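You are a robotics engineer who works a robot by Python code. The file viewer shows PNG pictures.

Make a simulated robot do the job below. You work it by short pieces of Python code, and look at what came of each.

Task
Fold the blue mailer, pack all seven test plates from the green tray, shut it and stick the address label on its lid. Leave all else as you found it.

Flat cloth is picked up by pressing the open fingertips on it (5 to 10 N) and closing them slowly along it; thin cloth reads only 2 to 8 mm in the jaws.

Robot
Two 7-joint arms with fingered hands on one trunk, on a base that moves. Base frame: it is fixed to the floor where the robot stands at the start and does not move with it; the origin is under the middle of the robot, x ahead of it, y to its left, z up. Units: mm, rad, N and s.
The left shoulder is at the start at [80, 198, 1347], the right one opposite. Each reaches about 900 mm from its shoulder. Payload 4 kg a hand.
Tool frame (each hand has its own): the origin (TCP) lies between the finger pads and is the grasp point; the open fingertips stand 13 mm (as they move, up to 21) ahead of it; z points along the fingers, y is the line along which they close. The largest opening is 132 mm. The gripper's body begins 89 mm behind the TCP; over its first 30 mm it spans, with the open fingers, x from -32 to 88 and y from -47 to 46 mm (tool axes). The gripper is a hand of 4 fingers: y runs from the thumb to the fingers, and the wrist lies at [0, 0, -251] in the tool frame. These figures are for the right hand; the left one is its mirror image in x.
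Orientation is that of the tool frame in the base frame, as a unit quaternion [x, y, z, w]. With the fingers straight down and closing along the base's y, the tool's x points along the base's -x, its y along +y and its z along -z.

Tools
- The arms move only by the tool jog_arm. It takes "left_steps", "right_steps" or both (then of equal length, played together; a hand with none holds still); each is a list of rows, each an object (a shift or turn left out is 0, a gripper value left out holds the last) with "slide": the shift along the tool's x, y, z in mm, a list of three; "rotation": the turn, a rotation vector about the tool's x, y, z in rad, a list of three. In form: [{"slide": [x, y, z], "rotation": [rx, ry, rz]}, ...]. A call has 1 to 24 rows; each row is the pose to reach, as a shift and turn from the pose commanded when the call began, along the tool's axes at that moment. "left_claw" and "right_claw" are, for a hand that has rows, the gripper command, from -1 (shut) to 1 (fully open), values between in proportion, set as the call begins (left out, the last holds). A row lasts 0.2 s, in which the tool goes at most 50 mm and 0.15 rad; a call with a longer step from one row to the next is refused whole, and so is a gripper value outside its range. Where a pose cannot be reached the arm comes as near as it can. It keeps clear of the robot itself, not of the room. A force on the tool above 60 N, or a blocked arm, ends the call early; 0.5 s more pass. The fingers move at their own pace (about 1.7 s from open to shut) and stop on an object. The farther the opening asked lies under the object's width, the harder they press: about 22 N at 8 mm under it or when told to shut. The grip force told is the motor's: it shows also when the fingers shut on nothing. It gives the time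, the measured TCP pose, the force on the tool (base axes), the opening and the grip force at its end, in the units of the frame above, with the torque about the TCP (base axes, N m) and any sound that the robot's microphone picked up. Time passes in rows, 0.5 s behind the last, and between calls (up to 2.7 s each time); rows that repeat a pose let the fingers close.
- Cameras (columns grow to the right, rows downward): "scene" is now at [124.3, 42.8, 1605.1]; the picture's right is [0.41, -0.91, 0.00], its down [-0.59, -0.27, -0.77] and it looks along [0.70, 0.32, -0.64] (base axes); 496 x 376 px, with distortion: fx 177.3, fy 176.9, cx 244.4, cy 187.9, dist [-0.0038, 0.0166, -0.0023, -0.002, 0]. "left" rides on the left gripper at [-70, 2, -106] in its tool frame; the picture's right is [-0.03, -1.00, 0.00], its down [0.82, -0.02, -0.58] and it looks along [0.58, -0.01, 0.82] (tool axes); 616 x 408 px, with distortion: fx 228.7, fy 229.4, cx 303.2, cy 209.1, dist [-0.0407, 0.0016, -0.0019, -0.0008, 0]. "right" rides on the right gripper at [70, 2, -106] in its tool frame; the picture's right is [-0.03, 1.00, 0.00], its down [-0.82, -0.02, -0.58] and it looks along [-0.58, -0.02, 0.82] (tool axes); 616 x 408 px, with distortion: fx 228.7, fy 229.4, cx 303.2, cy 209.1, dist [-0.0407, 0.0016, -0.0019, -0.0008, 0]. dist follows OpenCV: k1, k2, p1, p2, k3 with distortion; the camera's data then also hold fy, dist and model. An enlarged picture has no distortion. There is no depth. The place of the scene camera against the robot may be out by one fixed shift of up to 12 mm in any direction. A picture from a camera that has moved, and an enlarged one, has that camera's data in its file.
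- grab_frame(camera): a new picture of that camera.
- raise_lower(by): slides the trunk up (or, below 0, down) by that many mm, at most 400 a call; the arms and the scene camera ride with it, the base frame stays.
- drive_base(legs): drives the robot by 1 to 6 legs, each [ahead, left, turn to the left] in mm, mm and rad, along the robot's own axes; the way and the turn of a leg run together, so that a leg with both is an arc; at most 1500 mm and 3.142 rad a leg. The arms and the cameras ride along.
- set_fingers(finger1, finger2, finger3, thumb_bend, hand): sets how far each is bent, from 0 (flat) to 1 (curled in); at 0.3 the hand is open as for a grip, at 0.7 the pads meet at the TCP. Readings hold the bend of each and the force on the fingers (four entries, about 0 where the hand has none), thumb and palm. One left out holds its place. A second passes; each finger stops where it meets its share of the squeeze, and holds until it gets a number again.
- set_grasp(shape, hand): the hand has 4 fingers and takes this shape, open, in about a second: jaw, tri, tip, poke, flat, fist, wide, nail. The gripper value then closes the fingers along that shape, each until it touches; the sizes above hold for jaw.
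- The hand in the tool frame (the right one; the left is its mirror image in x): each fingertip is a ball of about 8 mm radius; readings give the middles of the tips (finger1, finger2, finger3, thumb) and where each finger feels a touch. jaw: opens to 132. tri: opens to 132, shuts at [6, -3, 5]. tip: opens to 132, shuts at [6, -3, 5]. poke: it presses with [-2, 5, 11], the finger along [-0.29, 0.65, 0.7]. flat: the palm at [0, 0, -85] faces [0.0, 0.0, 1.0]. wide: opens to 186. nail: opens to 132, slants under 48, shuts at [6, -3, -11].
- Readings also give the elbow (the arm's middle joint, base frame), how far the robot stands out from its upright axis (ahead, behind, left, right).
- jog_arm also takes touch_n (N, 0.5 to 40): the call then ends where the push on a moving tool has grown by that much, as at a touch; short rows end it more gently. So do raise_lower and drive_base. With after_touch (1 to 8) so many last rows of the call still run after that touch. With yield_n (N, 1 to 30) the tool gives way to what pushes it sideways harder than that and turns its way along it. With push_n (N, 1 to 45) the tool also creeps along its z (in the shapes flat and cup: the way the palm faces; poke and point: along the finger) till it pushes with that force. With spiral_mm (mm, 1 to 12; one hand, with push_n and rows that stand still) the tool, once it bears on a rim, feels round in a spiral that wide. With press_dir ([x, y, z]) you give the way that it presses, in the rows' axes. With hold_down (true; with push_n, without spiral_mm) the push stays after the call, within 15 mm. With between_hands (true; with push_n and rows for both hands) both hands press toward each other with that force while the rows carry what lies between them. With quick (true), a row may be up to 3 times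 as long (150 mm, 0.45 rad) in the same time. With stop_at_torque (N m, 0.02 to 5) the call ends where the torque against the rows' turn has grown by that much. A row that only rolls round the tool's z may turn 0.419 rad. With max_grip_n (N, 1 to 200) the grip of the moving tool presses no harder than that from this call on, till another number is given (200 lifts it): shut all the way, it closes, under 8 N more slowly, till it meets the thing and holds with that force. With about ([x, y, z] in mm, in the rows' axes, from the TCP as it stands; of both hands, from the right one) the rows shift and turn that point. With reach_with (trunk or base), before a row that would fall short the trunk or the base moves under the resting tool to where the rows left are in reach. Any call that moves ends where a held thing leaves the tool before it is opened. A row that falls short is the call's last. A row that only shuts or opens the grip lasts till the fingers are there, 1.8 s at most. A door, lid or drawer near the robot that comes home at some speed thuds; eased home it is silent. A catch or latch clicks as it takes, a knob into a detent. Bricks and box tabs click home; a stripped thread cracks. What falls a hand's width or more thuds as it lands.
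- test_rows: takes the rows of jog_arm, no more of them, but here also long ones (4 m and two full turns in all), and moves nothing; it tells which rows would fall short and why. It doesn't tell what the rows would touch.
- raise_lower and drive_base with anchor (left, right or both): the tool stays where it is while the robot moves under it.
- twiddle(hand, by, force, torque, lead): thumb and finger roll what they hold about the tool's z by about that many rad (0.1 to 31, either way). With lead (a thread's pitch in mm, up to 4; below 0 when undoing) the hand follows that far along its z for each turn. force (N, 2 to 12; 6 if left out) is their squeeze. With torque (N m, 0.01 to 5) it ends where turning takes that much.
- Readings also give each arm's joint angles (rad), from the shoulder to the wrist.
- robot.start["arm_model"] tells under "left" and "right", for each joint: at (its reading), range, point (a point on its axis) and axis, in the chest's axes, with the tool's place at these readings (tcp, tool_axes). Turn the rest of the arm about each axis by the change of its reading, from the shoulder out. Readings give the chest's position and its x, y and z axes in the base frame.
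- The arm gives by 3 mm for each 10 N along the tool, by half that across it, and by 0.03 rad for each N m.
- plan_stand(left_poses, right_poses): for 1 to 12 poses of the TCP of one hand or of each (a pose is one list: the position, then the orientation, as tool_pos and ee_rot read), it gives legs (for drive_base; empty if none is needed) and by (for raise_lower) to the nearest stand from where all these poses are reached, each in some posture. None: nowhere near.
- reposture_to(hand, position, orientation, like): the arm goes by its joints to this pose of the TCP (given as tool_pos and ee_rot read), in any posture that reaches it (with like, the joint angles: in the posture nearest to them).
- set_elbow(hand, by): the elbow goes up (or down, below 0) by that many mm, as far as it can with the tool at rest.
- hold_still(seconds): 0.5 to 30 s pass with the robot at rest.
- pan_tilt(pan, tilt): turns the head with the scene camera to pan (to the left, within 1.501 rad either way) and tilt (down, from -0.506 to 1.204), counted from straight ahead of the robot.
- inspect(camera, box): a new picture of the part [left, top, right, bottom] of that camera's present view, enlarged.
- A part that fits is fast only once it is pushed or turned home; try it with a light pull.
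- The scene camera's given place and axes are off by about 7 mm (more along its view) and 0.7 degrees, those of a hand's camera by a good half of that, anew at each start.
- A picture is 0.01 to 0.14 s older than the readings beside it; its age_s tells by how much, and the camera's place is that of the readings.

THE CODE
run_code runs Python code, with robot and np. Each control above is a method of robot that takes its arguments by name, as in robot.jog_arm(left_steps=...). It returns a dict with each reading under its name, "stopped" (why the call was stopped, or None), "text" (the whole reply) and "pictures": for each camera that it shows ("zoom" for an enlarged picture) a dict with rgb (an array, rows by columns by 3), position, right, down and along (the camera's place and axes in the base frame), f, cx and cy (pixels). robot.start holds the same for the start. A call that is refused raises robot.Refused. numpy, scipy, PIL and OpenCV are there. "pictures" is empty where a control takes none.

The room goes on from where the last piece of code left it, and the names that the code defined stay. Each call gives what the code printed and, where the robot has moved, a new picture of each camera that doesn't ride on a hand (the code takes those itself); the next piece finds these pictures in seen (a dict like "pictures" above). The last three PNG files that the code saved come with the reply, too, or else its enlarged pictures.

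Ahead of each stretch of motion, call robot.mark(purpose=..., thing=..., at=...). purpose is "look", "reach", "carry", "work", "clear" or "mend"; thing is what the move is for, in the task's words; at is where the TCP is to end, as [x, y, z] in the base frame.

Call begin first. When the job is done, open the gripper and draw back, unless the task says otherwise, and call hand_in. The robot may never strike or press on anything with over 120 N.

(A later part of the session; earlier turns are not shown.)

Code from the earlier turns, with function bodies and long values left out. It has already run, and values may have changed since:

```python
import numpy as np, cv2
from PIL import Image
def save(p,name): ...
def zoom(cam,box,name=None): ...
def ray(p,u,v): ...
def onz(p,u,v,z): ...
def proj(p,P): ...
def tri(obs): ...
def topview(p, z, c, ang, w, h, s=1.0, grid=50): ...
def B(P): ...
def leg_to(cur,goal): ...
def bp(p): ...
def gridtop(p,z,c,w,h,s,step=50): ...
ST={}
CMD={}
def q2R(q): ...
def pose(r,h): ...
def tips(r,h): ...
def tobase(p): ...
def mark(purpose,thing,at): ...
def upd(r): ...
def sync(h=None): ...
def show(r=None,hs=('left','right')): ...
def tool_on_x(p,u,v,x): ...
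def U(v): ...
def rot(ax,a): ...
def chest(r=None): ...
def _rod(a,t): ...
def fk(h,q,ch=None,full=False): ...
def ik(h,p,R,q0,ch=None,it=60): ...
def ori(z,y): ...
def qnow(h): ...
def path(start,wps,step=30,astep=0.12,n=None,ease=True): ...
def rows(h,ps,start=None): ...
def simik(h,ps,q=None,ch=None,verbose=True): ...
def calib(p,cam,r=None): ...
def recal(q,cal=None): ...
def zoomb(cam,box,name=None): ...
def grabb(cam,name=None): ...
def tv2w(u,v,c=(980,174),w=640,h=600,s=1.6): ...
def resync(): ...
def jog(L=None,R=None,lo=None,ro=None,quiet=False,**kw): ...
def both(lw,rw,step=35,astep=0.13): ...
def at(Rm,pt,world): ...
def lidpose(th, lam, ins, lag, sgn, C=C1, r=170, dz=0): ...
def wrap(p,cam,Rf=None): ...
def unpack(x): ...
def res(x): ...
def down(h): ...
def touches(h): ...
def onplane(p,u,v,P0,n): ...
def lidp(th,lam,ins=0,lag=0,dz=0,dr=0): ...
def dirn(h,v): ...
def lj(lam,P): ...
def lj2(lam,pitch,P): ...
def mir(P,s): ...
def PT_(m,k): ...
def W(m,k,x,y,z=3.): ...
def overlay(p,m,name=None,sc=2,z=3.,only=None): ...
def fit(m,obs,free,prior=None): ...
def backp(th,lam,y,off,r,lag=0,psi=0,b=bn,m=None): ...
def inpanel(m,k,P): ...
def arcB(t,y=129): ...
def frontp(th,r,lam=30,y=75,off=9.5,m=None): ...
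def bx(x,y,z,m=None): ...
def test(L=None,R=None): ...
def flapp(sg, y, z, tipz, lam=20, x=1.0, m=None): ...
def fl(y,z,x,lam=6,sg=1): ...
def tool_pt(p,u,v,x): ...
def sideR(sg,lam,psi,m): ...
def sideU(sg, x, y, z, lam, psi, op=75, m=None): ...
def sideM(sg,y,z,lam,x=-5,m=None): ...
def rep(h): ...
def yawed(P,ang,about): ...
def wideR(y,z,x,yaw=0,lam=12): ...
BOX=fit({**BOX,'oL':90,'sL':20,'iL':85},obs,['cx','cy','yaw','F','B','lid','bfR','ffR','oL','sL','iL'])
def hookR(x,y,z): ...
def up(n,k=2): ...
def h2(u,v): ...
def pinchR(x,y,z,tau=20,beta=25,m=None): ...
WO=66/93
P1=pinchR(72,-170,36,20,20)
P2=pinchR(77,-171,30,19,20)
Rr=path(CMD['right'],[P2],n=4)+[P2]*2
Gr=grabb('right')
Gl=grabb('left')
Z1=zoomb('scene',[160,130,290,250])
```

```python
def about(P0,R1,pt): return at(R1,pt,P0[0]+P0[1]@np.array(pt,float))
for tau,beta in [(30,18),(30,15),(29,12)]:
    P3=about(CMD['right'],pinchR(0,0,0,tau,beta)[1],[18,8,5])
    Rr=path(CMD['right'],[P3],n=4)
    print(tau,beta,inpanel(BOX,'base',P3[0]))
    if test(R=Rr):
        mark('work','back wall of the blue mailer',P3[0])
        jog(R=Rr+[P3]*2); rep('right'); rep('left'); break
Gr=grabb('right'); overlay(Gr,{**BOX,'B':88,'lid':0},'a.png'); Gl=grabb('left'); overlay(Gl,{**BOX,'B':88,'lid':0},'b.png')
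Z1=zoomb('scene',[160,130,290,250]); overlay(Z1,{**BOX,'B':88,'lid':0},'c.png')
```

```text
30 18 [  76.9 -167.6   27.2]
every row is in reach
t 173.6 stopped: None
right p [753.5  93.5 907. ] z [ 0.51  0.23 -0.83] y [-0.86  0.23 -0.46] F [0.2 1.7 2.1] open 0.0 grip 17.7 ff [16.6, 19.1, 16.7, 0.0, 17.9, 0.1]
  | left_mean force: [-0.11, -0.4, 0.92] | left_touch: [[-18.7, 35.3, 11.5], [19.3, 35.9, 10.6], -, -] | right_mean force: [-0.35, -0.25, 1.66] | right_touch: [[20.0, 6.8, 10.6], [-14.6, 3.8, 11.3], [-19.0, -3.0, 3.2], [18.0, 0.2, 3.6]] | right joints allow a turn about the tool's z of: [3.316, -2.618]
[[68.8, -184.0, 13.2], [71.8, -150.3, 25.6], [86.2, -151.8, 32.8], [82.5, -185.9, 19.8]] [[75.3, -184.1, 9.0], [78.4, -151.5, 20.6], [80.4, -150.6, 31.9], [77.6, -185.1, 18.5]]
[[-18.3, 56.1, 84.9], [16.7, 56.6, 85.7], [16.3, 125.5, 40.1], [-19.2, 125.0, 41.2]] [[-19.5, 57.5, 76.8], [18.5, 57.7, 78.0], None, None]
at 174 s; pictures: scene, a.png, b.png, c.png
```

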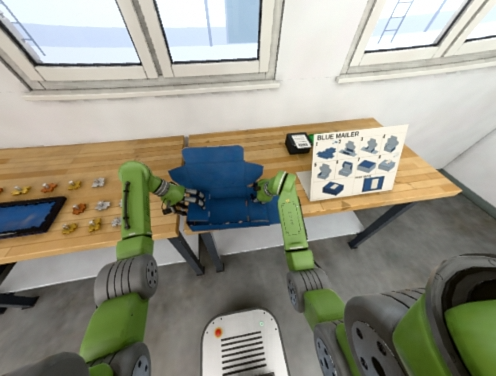

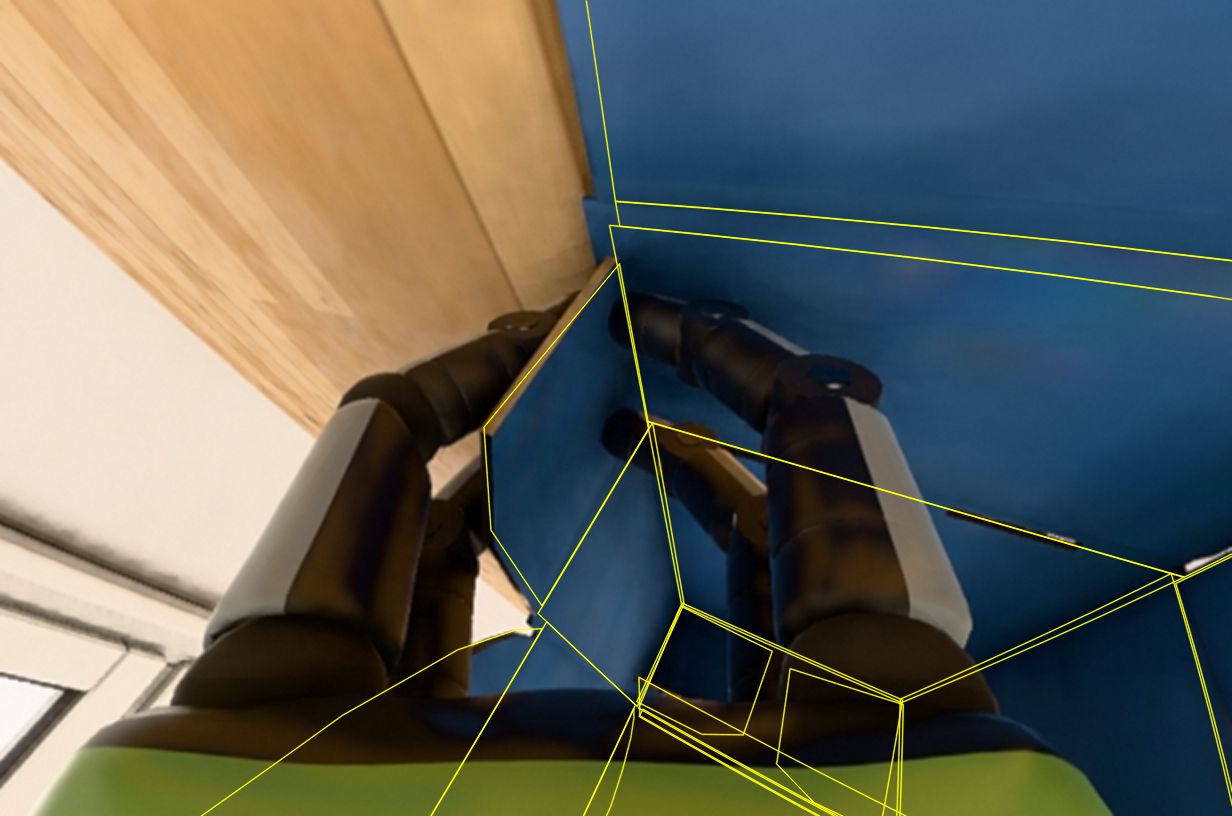

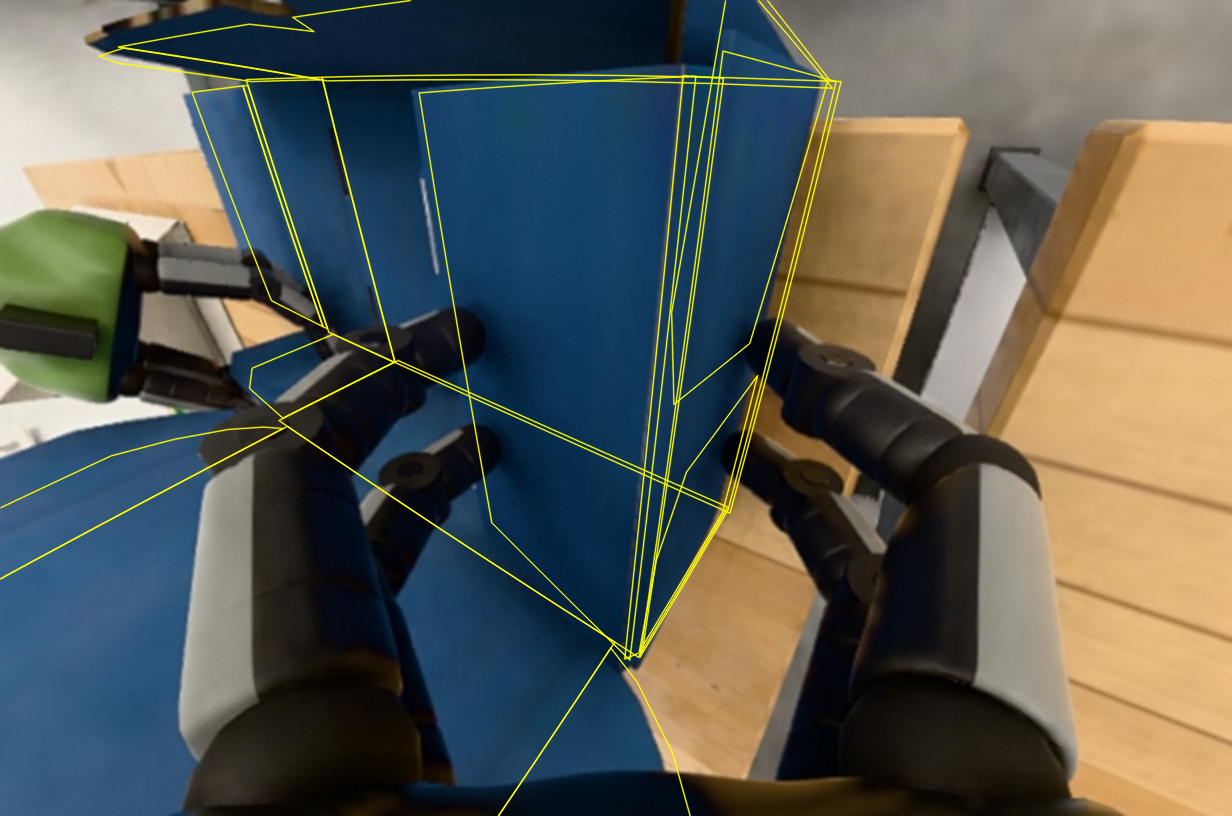

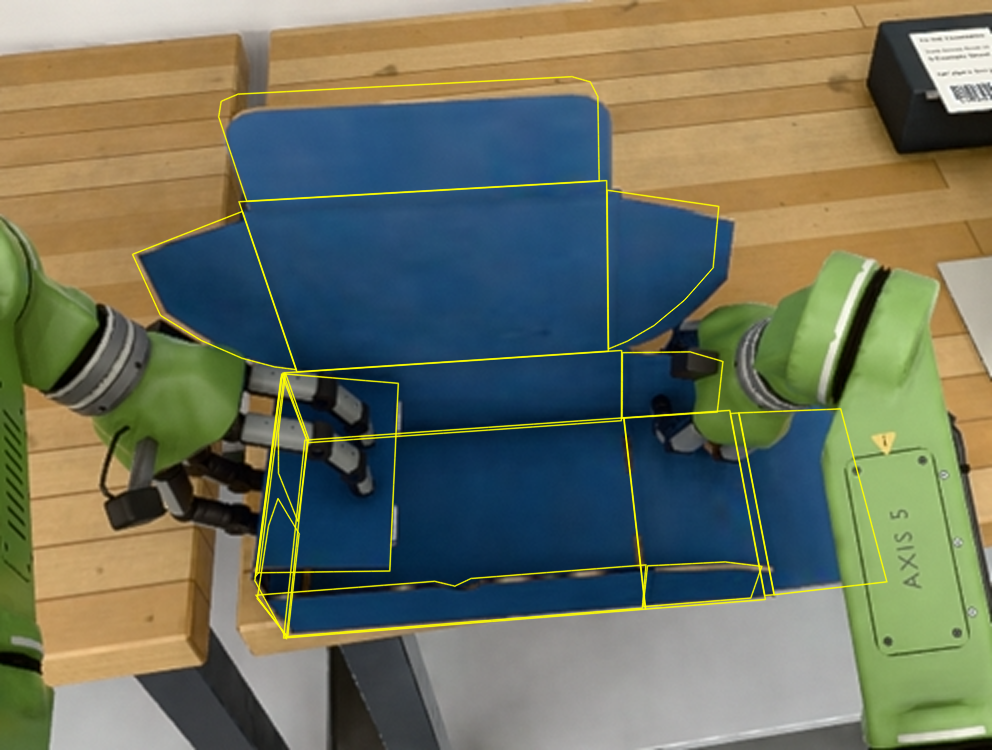

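```python
obs=[(Z1,'wL',(282,180.3),h2(138,258)),(Z1,'wR',(282,-180.3),h2(734,222)),(Z1,'base',(-81,121,0),h2(287,637)),(Z1,'iL',(-73.6,286.5,0),h2(391,570)),
(Gl,'iL',(-73.6,286.5,0),h2(412,91)),(Gl,'base',(-79.5,121.5,0),h2(824,82)),(Gl,'iR',(-73.6,-286.5),h2(184,94)),(Gl,'oL',(79.5,201.5,0),h2(637,668)),
(Gr,'oR',(79.5,-201.5),h2(583,198)),(Gr,'bfR',(141.5,-191.5),h2(490,432)),(Gr,'bfR',(82.5,-191.5),h2(616,262)),(Gr,'B',(160.5,-118),h2(531,610))]
M=fit({**BOX,'B':87,'lid':2},obs,['cx','cy','yaw','B','lid','oL','iL','bfR'])
overlay(Gl,M,'b.png')
OB=dict(BOX); BOX.update(M); rep('left'); rep('right')
print(inpanel(BOX,'base',CMD['left'][0]),inpanel(BOX,'base',sideM(1,96.5,65,33)[0]))
```

```text
{'cx': 692.5, 'cy': 262.8, 'yaw': -4.4, 'B': 89.6, 'lid': 2.2, 'oL': 87.7, 'iL': 72.5, 'bfR': 3.9} res [0, 4, -3, -4, 2, 2, 1, -1, 0, 3, 0, 1, 3, 2, 3, -4, 7, 4, 0, -7, 4, -7, 1, -1]
[[-19.2, 61.6, 84.9], [15.8, 61.9, 85.7], [15.8, 130.8, 40.1], [-19.7, 130.6, 41.2]] [[-20.4, 63.0, 76.8], [17.6, 63.0, 78.0], None, None]
[[66.4, -179.0, 13.2], [69.6, -145.3, 25.6], [84.0, -146.9, 32.8], [80.1, -181.0, 19.8]] [[72.9, -179.1, 9.0], [76.2, -146.6, 20.6], [78.2, -145.7, 31.9], [75.2, -180.2, 18.5]]
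[ -1.3 100.4  66.5] [-5.  99.5 69.6]
at 174 s; pictures: b.png
```

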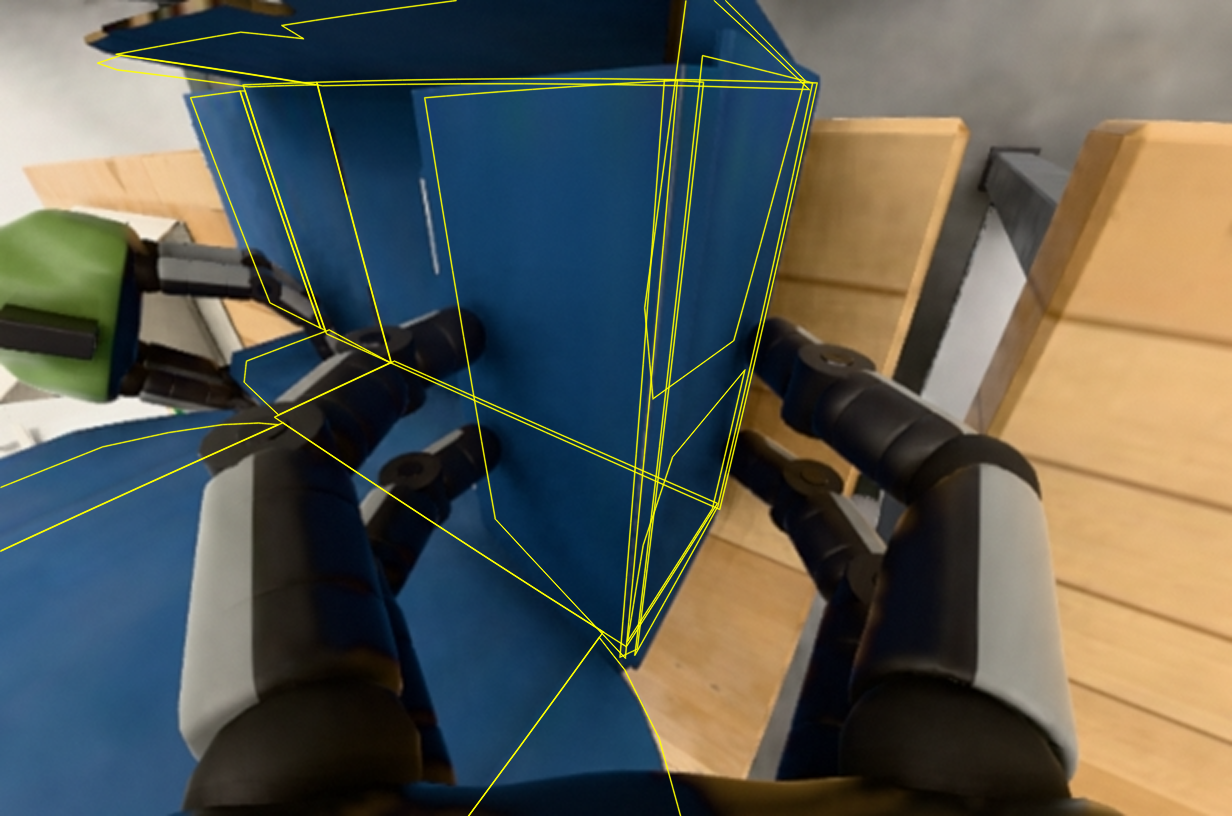

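```python
BOX['cy']=263.5
mark('work','left inner wall of the blue mailer (roll over)',sideM(1,116.8,30,2,x=-2)[0])
for (y,z,lam,op) in [(95.5,56.5,31,64),(99.5,45,18,48)]:
    Lr=path(CMD['left'],[sideM(1,y,z,lam,x=-2)],step=8,astep=0.1,ease=False)
    r=jog(L=Lr,lo=op*WO,touch_n=12,max_grip_n=200); rep('left')
    if r['stopped']: break
Gl=grabb('left'); overlay(Gl,BOX,'b.png',only=['base','B','F']); Z1=zoomb('scene',[165,180,275,262],'c.png'); up('c.png')
```

```text
t 175.1 stopped: None
left p [695.1 360.  940.6] z [-0.04 -0.52 -0.86] y [-0.07 -0.85  0.52] F [ 0.4 -0.6  1.3] open 64.4 grip 0.0 ff [0.2, 0.4, 0.0, 0.0, 0.0, 0.0]
  | left_touch: [-, [19.2, 36.5, 10.4], -, -] | right_touch: [[20.4, 7.1, 9.2], [-15.2, 4.6, 11.4], [-19.4, -2.6, 3.6], [17.9, 0.1, 2.7]] | left joints allow a turn about the tool's z of: [2.793, -4.014]
[[-22.4, 58.7, 77.8], [13.1, 58.6, 78.2], [12.5, 127.1, 36.0], [-23.2, 128.0, 35.5]] [None, [14.4, 59.8, 70.7], None, None]
t 176.4 stopped: None
left p [697.9 366.4 931.3] z [-0.02 -0.31 -0.95] y [-0.07 -0.95  0.32] F [-1.1 -1.6  0.8] open 48.5 grip 0.0 ff [0.7, 1.2, 0.0, 0.0, 0.0, 0.1]
  | left_touch: [[-17.6, 26.1, 7.4], [19.1, 26.8, 8.1], -, -] | right_touch: [[19.3, 6.6, 9.9], [-15.4, 3.7, 10.9], [-18.9, -3.5, 3.2], [18.2, 0.0, 3.7]] | left joints allow a turn about the tool's z of: [2.793, -3.84]
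[[-20.4, 70.1, 57.3], [16.0, 70.6, 57.6], [14.6, 132.5, 37.3], [-21.2, 131.7, 37.0]] [[-20.1, 75.9, 52.7], [16.7, 75.1, 52.3], None, None]
at 176 s; pictures: scene, b.png, c.png
```

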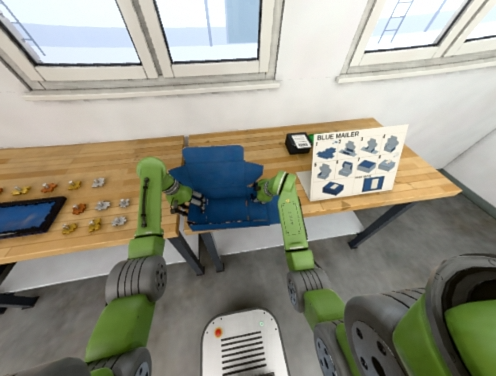

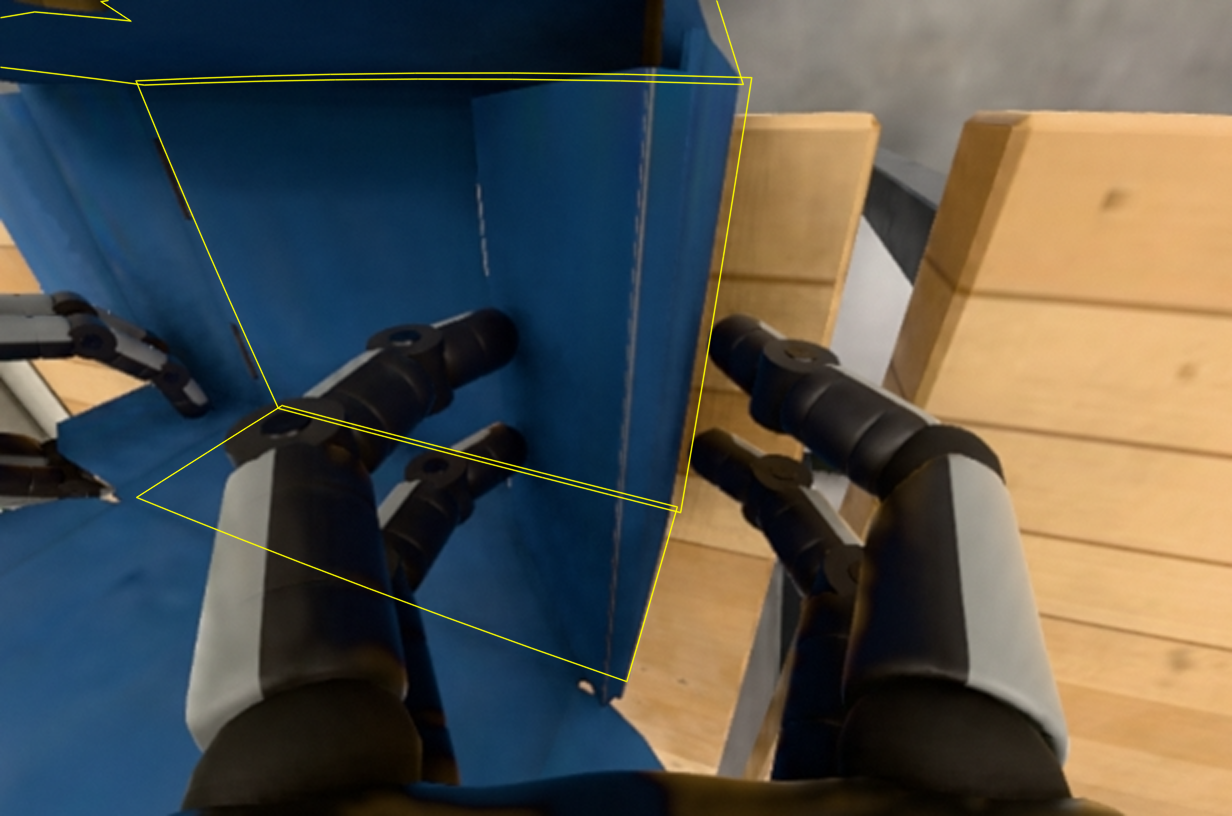

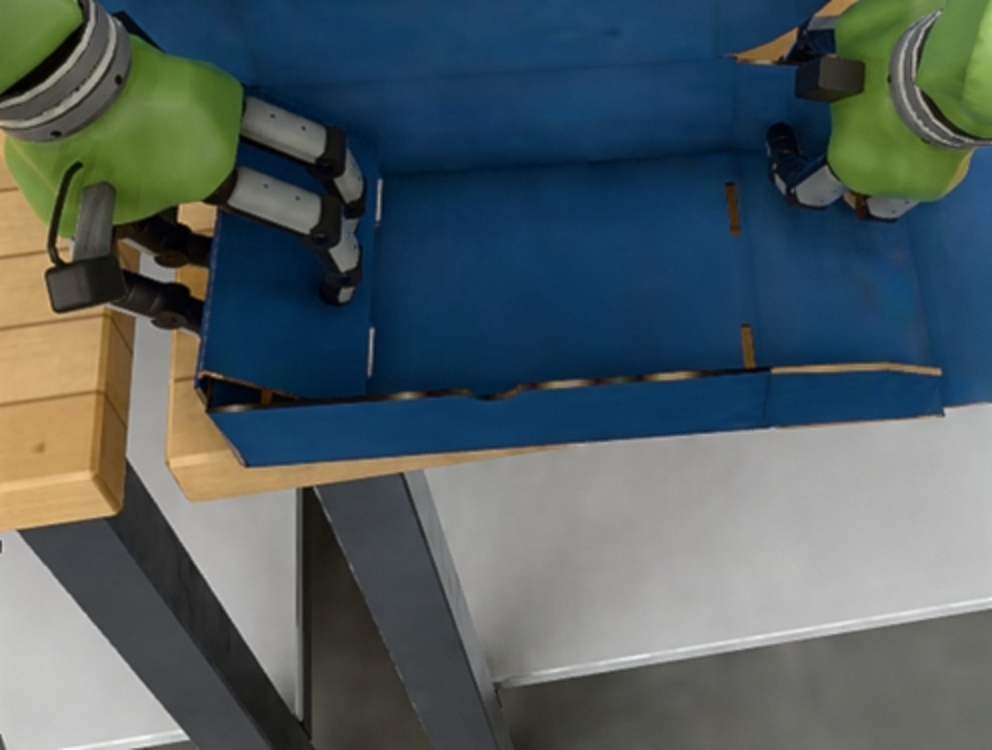

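```python
for (y,z,lam,op,ex) in [(106,36.5,7,32,0),(116.8,30,2,0,4)]:
    Lr=path(CMD['left'],[sideM(1,y,z,lam,x=-2)],step=6,astep=0.1,ease=False)
    r=jog(L=Lr+[Lr[-1]]*ex,lo=op*WO,touch_n=14); rep('left')
    if r['stopped']: break
Gl=grabb('left'); overlay(Gl,BOX,'b.png',only=['base','B','F']); Z1=zoomb('scene',[165,180,275,262],'c.png'); up('c.png')
```

```text
t 177.3 stopped: None
left p [700.6 370.  922.4] z [-0.01 -0.13 -0.99] y [-0.07 -0.99  0.13] F [ 1.  -4.   0.2] open 37.3 grip 5.0 ff [1.8, 1.9, 0.0, 0.0, 0.0, 0.1]
  | left_touch: [[-17.5, 22.8, 7.0], [19.1, 23.7, 7.3], -, -] | right_touch: [[19.7, 7.7, 9.6], [-15.0, 4.0, 11.7], [-18.5, -4.2, 3.0], [18.4, 0.0, 3.2]] | left joints allow a turn about the tool's z of: [2.793, -3.84]
[[-18.7, 77.8, 41.8], [18.6, 76.4, 41.4], [18.5, 128.1, 36.0], [-17.8, 128.1, 35.8]] [[-17.5, 83.3, 38.5], [19.1, 82.4, 38.4], None, None]
t 179.2 stopped: None
left p [701.7 376.8 918.8] z [ 0.   -0.04 -1.  ] y [-0.08 -1.    0.04] F [  2.1 -11.3   5.1] open 31.2 grip 20.4 ff [14.3, 13.9, 9.3, 0.1, 8.7, 0.1]
  | left_mean force: [6.67, -9.3, 5.37] | left_touch: [[-17.6, 20.3, 4.6], [19.0, 20.7, 5.4], [18.2, -8.8, 2.6], [-17.4, -10.3, 2.9]] | right_mean force: [-5.12, 6.62, 0.76] | right_touch: [[20.0, 8.2, 10.3], [-14.8, 4.9, 11.7], [-18.8, -4.0, 3.5], [17.6, -0.1, 1.9]] | left joints allow a turn about the tool's z of: [2.793, -3.84]
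[[-17.4, 88.8, 36.0], [18.6, 88.7, 36.3], [18.9, 127.0, 36.5], [-17.8, 129.0, 35.9]] [[-17.1, 93.3, 35.1], [19.5, 92.8, 34.6], [18.8, 122.3, 36.2], [-16.8, 123.9, 35.6]]
at 179 s; pictures: scene, b.png, c.png
```

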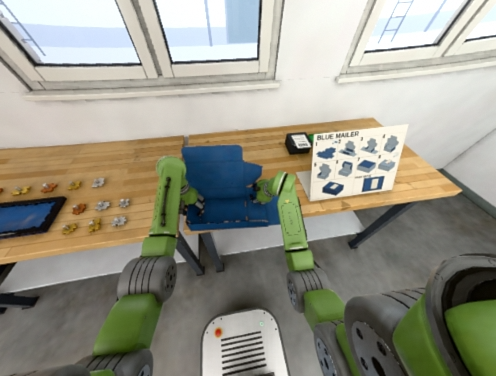

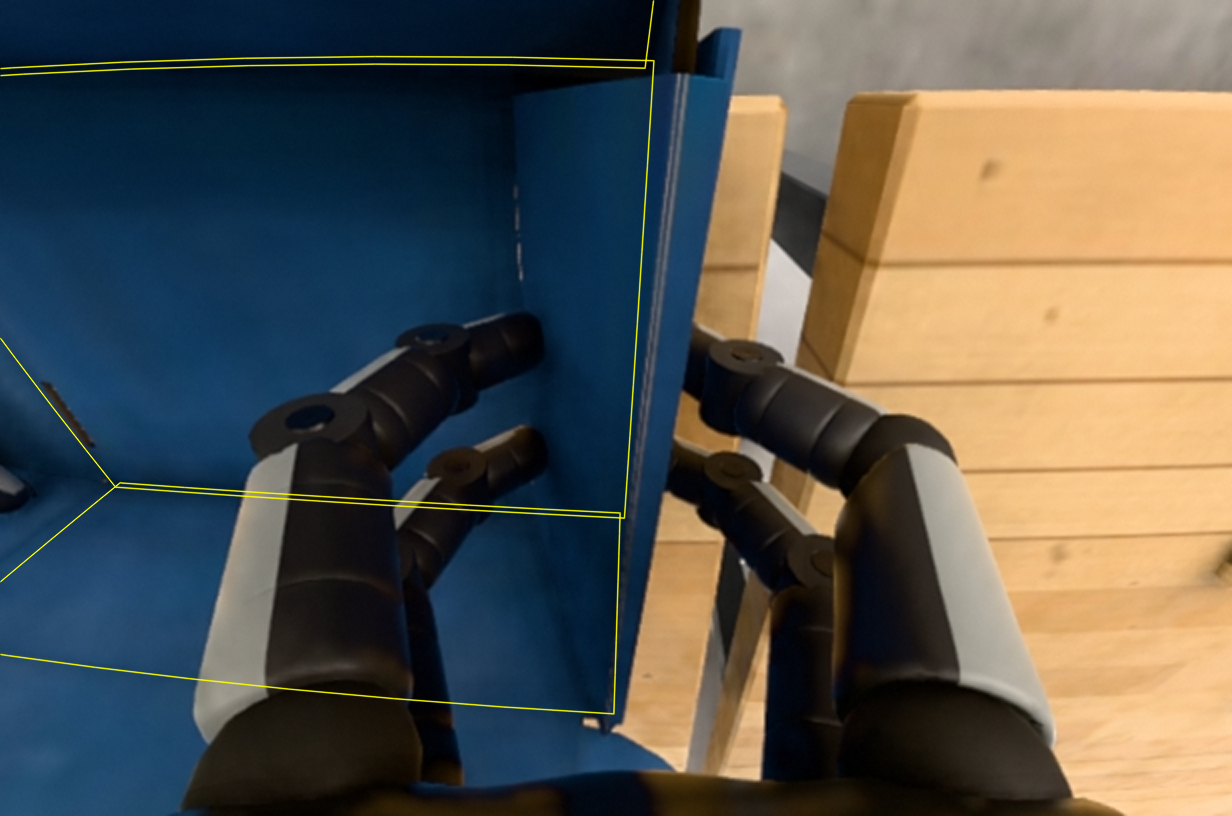

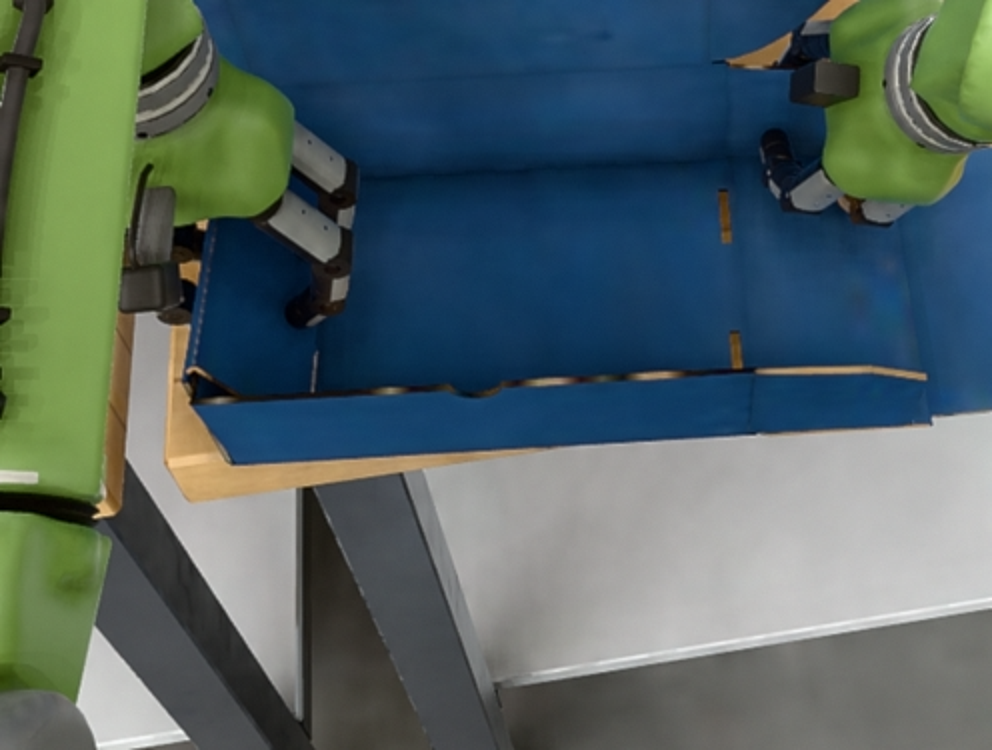

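```python
upd(robot.hold_still(seconds=0.5)); show(); rep('left'); print(ST['left_bend'],ST['left_fingertips'])
def gam(p,name,g=0.55,sc=1):
    im=np.clip((p['rgb']/255.)**g*255,0,255).astype(np.uint8)
    if sc!=1: im=cv2.resize(im,None,fx=sc,fy=sc,interpolation=cv2.INTER_CUBIC)
    Image.fromarray(im).save(name)
Za=zoomb('left',[215,0,425,160]); gam(Za,'a.png',sc=2)
Zb=zoomb('right',[290,230,560,408]); gam(Zb,'b.png',sc=2)
Zc=zoomb('scene',[180,200,225,236]); gam(Zc,'c.png',sc=2)
```

```text
t 179.7 stopped: None
left p [701.7 377.  918.7] z [ 0.   -0.04 -1.  ] y [-0.08 -1.    0.04] F [  2.5 -10.8   4.5] open 30.4 grip 22.3 ff [17.1, 16.9, 12.5, 0.0, 12.4, 0.0]
right p [752.5  95.5 905.9] z [ 0.51  0.24 -0.83] y [-0.86  0.23 -0.46] F [-2.   8.1  1.7] open 0.0 grip 18.7 ff [17.4, 20.9, 16.3, 0.0, 18.6, 0.0]
  | left_mean force: [6.64, -8.48, 4.59] | left_touch: [[-17.8, 18.7, 5.0], [18.4, 19.7, 5.0], [17.7, -9.4, 1.9], [-17.5, -10.4, 2.5]] | right_mean force: [-5.21, 6.55, 1.18] | right_touch: [[19.8, 6.7, 9.9], [-15.1, 4.6, 10.8], [-18.8, -3.2, 3.6], [17.8, 0.5, 1.7]]
[[-17.9, 89.9, 36.2], [18.6, 88.9, 36.2], [18.8, 127.3, 36.3], [-17.9, 129.2, 35.8]] [[-17.3, 95.1, 34.6], [18.9, 94.0, 34.9], [18.2, 123.2, 36.7], [-17.0, 124.2, 35.8]]
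[0.61, 0.6, 0.68, 0.63] [[-18.4, 23.9, 3.6], [18.1, 24.8, 3.9], [18.3, -13.5, 2.1], [-18.4, -15.4, 2.3]]
at 180 s; pictures: scene, a.png, b.png, c.png
```

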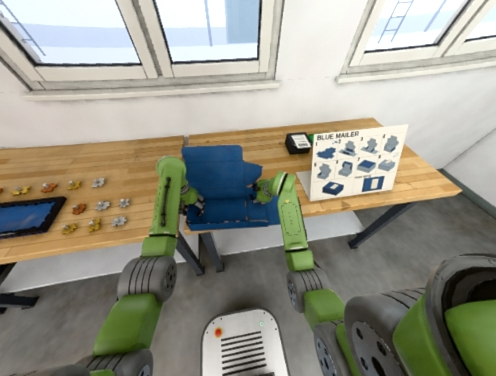

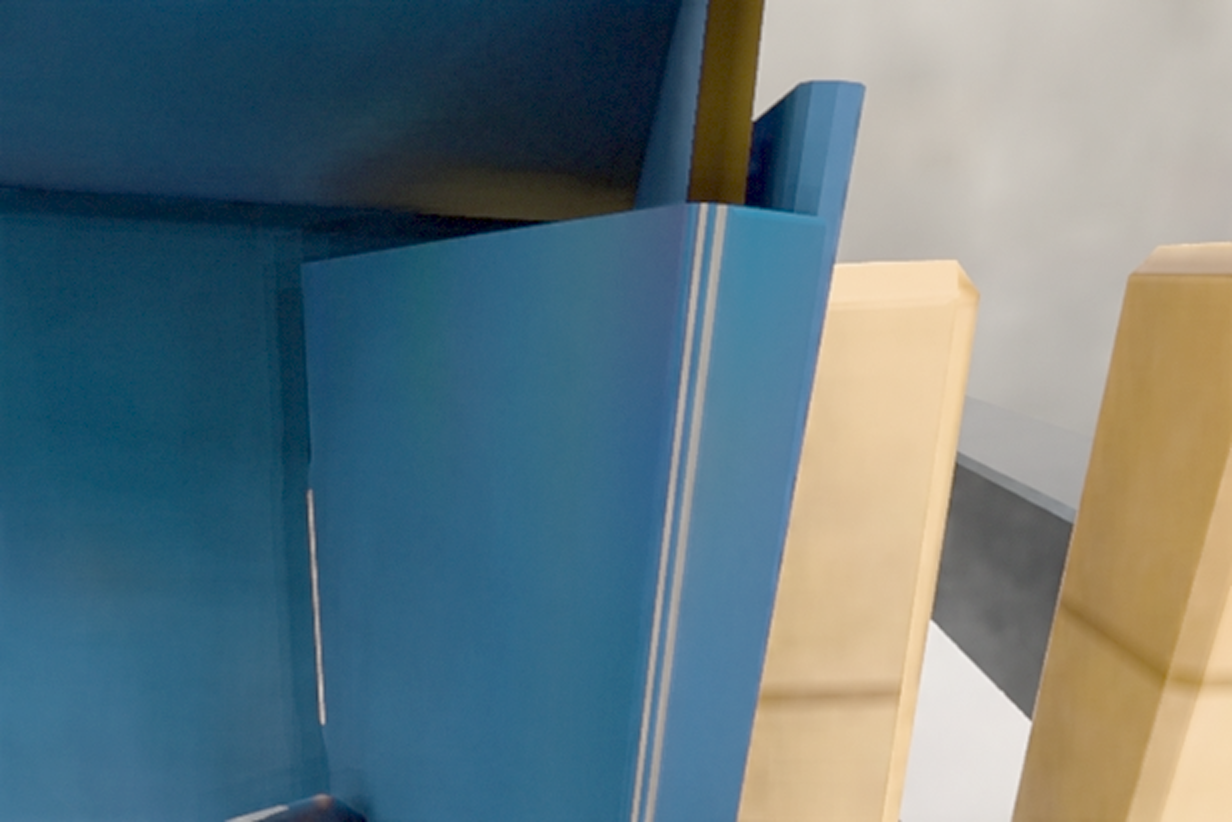

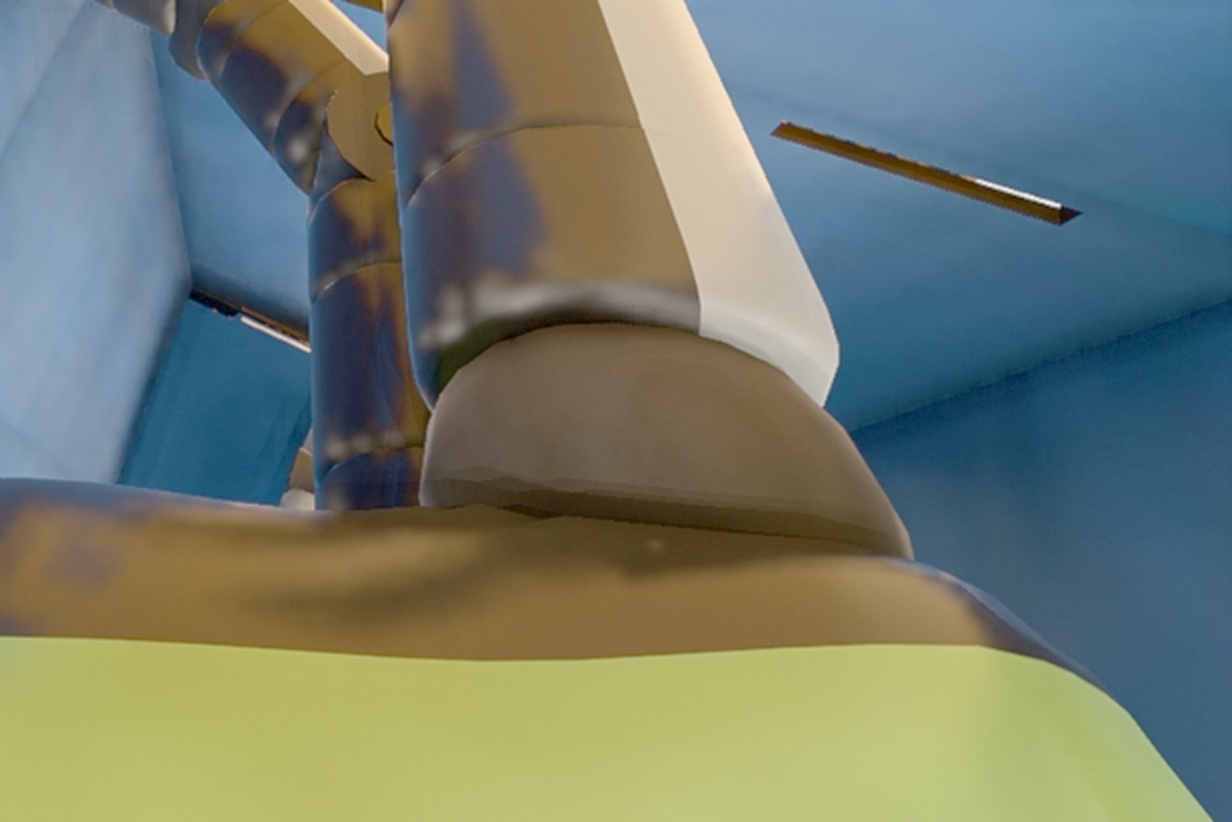

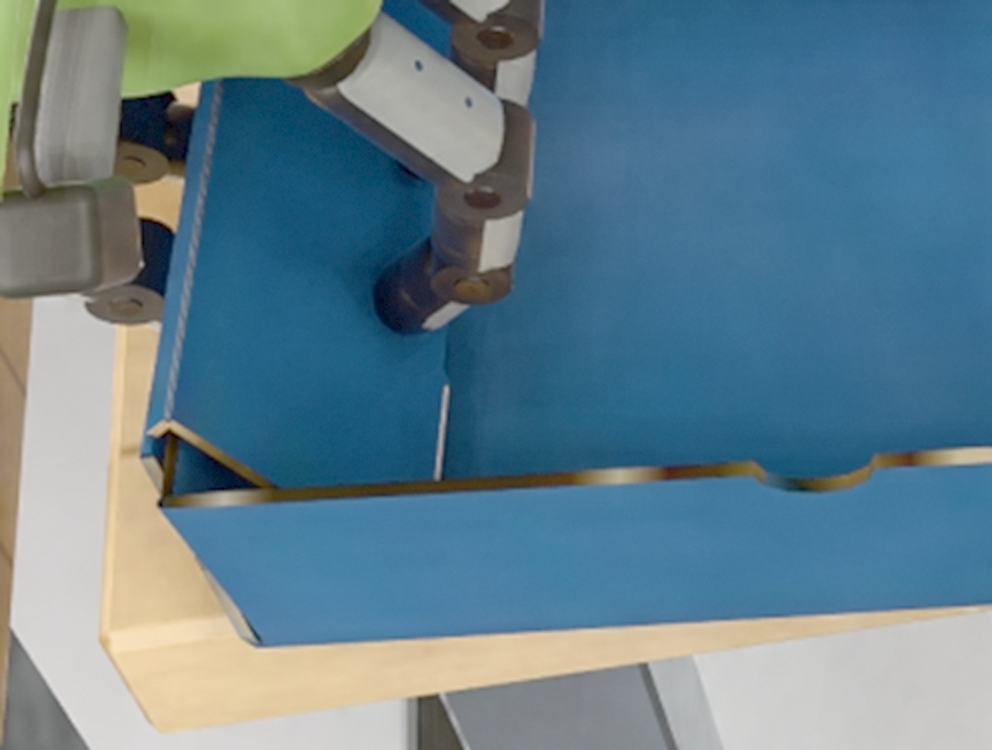

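```python
def rp(side,x,y,z,tau,beta,op=60):
    # right hand, closing along X; side=+1: rear leading tip, -1: front leading tip at box (x,y,z)
    R=pinchR(0,0,0,tau,beta)[1]
    return at(R,[-18,-side*(op/2+8),5],bx(x,y,z))
BOX['cy']=267.5
wb=[rp(1,78,-156,47,20,16),rp(1,58,-160,43,10,12),rp(1,43,-148,40,3,12),rp(1,37,-128,40,0,14),rp(1,37,-108,43,0,18),rp(1,39,-86,45,0,20)]
Rr=path(CMD['right'],wb,step=16,astep=0.1)
wr=[rp(-1,-39,-120,45,0,16),rp(-1,-46,-170,40,0,12),rp(-1,-68,-206,36,0,10),rp(-1,-95,-209,34,0,10),rp(-1,-106,-192,33,0,10),rp(-1,-103,-174,32,0,10)]
R2=path(Rr[-1],wr,step=28,astep=0.1)
print(len(Rr),len(R2))
if test(R=Rr+R2):
    mark('work','right back corner flap of the blue mailer (fold in)',Rr[-1][0])
    r=jog(R=Rr,ro=60*WO); rep('right')
    Gr=grabb('right'); overlay(Gr,{**BOX,'bfR':132,'B':82},'a.png')
    Z1=zoomb('scene',[160,150,290,260]); overlay(Z1,{**BOX,'bfR':132,'B':82},'c.png')
```

```text
11 8
every row is in reach
t 182.4 stopped: None
right p [684.  163.2 923.9] z [ 0.03  0.34 -0.94] y [-1.    0.08  0.  ] F [-1.  -0.7 -0.1] open 58.8 grip 0.0 ff [0.1, 0.1, 1.5, 0.0, 0.0, 0.0]
  | left_touch: [[-18.4, 16.6, 4.5], [19.1, 16.8, 3.9], [18.1, -11.3, 3.5], [-19.0, -12.1, 3.3]] | right_touch: [-, -, [-23.9, -54.0, -8.4], -] | right joints allow a turn about the tool's z of: [3.84, -2.443]
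[[-40.1, -119.8, 32.3], [-37.8, -86.4, 45.4], [33.6, -86.9, 45.0], [36.5, -120.9, 33.2]] [None, None, [53.7, -85.3, 60.0], None]
at 182 s; pictures: scene, a.png, c.png
```

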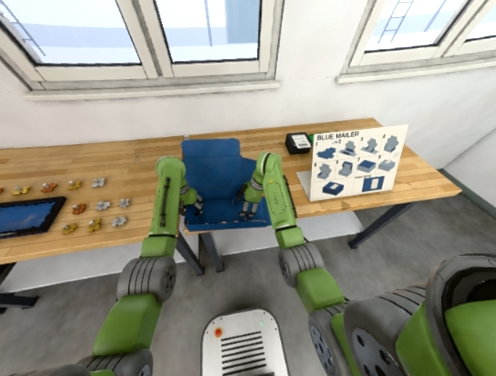

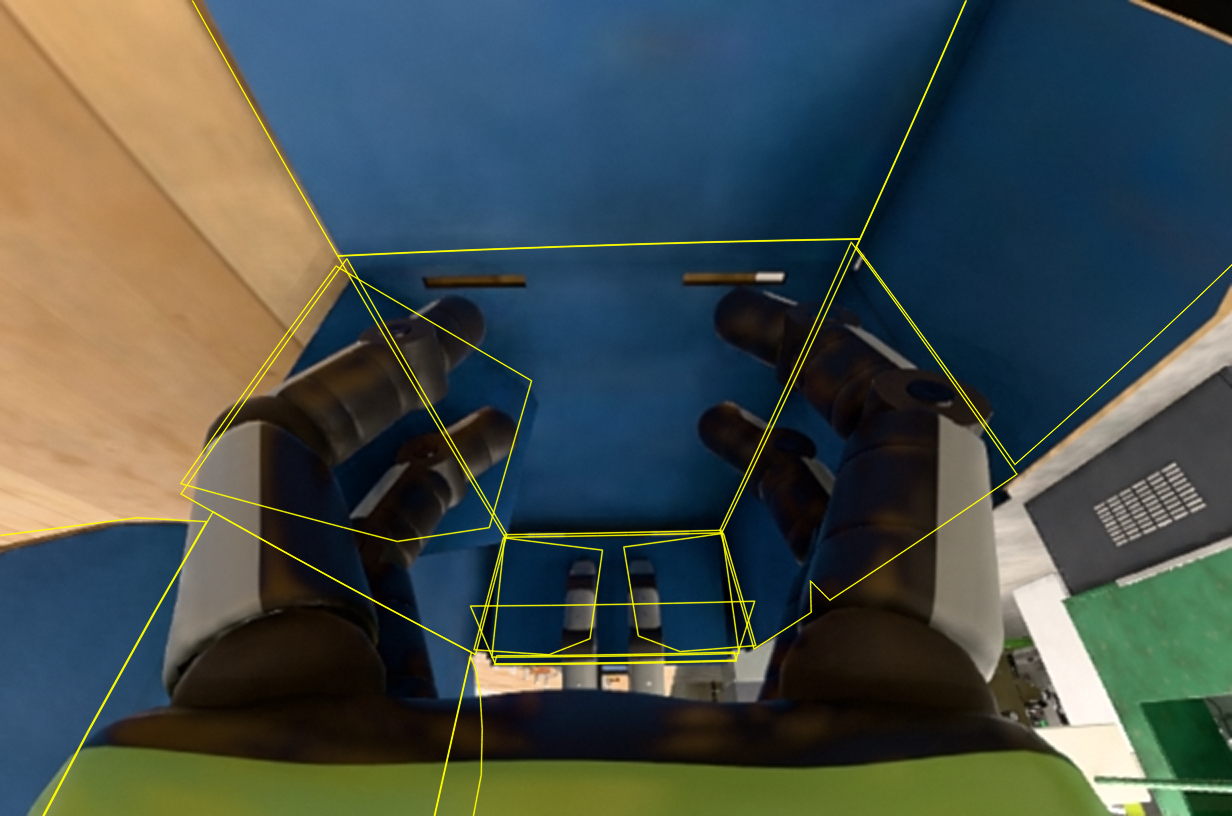

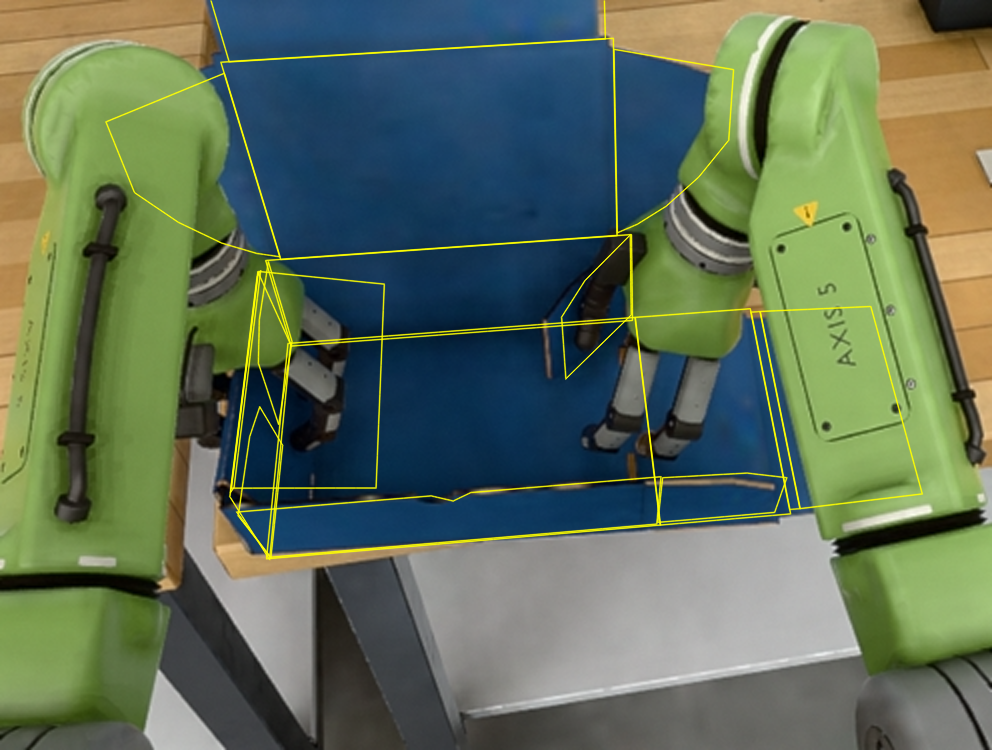

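```python
BOX.update(cy=272.,yaw=-5.,B=82.,bfR=95.)
wr=[rp(-1,-39,-120,45,0,16),rp(-1,-46,-170,40,0,12),rp(-1,-68,-207,36,0,10),rp(-1,-95,-210,34,0,10),rp(-1,-107,-192,33,0,10),rp(-1,-104,-174,32,0,10)]
R2=path(CMD['right'],wr,step=26,astep=0.1)
mark('reach','right front corner flap of the blue mailer',R2[-1][0])
r=jog(R=R2); rep('right'); rep('left')
Gr=grabb('right'); overlay(Gr,BOX,'a.png')
Z1=zoomb('scene',[160,150,290,260]); overlay(Z1,BOX,'c.png')
```

```text
t 184.6 stopped: None
right p [606.3  85.2 913.5] z [ 0.01  0.17 -0.98] y [-1.    0.09  0.  ] F [ 0.6 -0.5  0.1] open 60.1 grip 0.1 ff [0.0, 0.0, 0.0, 0.1, 0.0, 0.0]
  | left_touch: [[-18.1, 17.1, 4.4], [19.3, 16.5, 4.9], [17.5, -10.7, 3.0], [-18.5, -11.8, 3.3]] | right joints allow a turn about the tool's z of: [4.014, -2.269]
[[-107.0, -210.7, 25.6], [-107.1, -175.7, 31.9], [-30.6, -174.5, 32.0], [-32.5, -211.2, 25.7]] []
[[-17.9, 89.2, 35.0], [17.3, 88.2, 36.2], [16.4, 126.1, 35.3], [-20.9, 127.2, 34.7]] [[-19.0, 93.1, 33.8], [18.5, 94.2, 33.4], [16.3, 121.4, 34.4], [-19.7, 121.9, 33.9]]
at 185 s; pictures: scene, a.png, c.png
```

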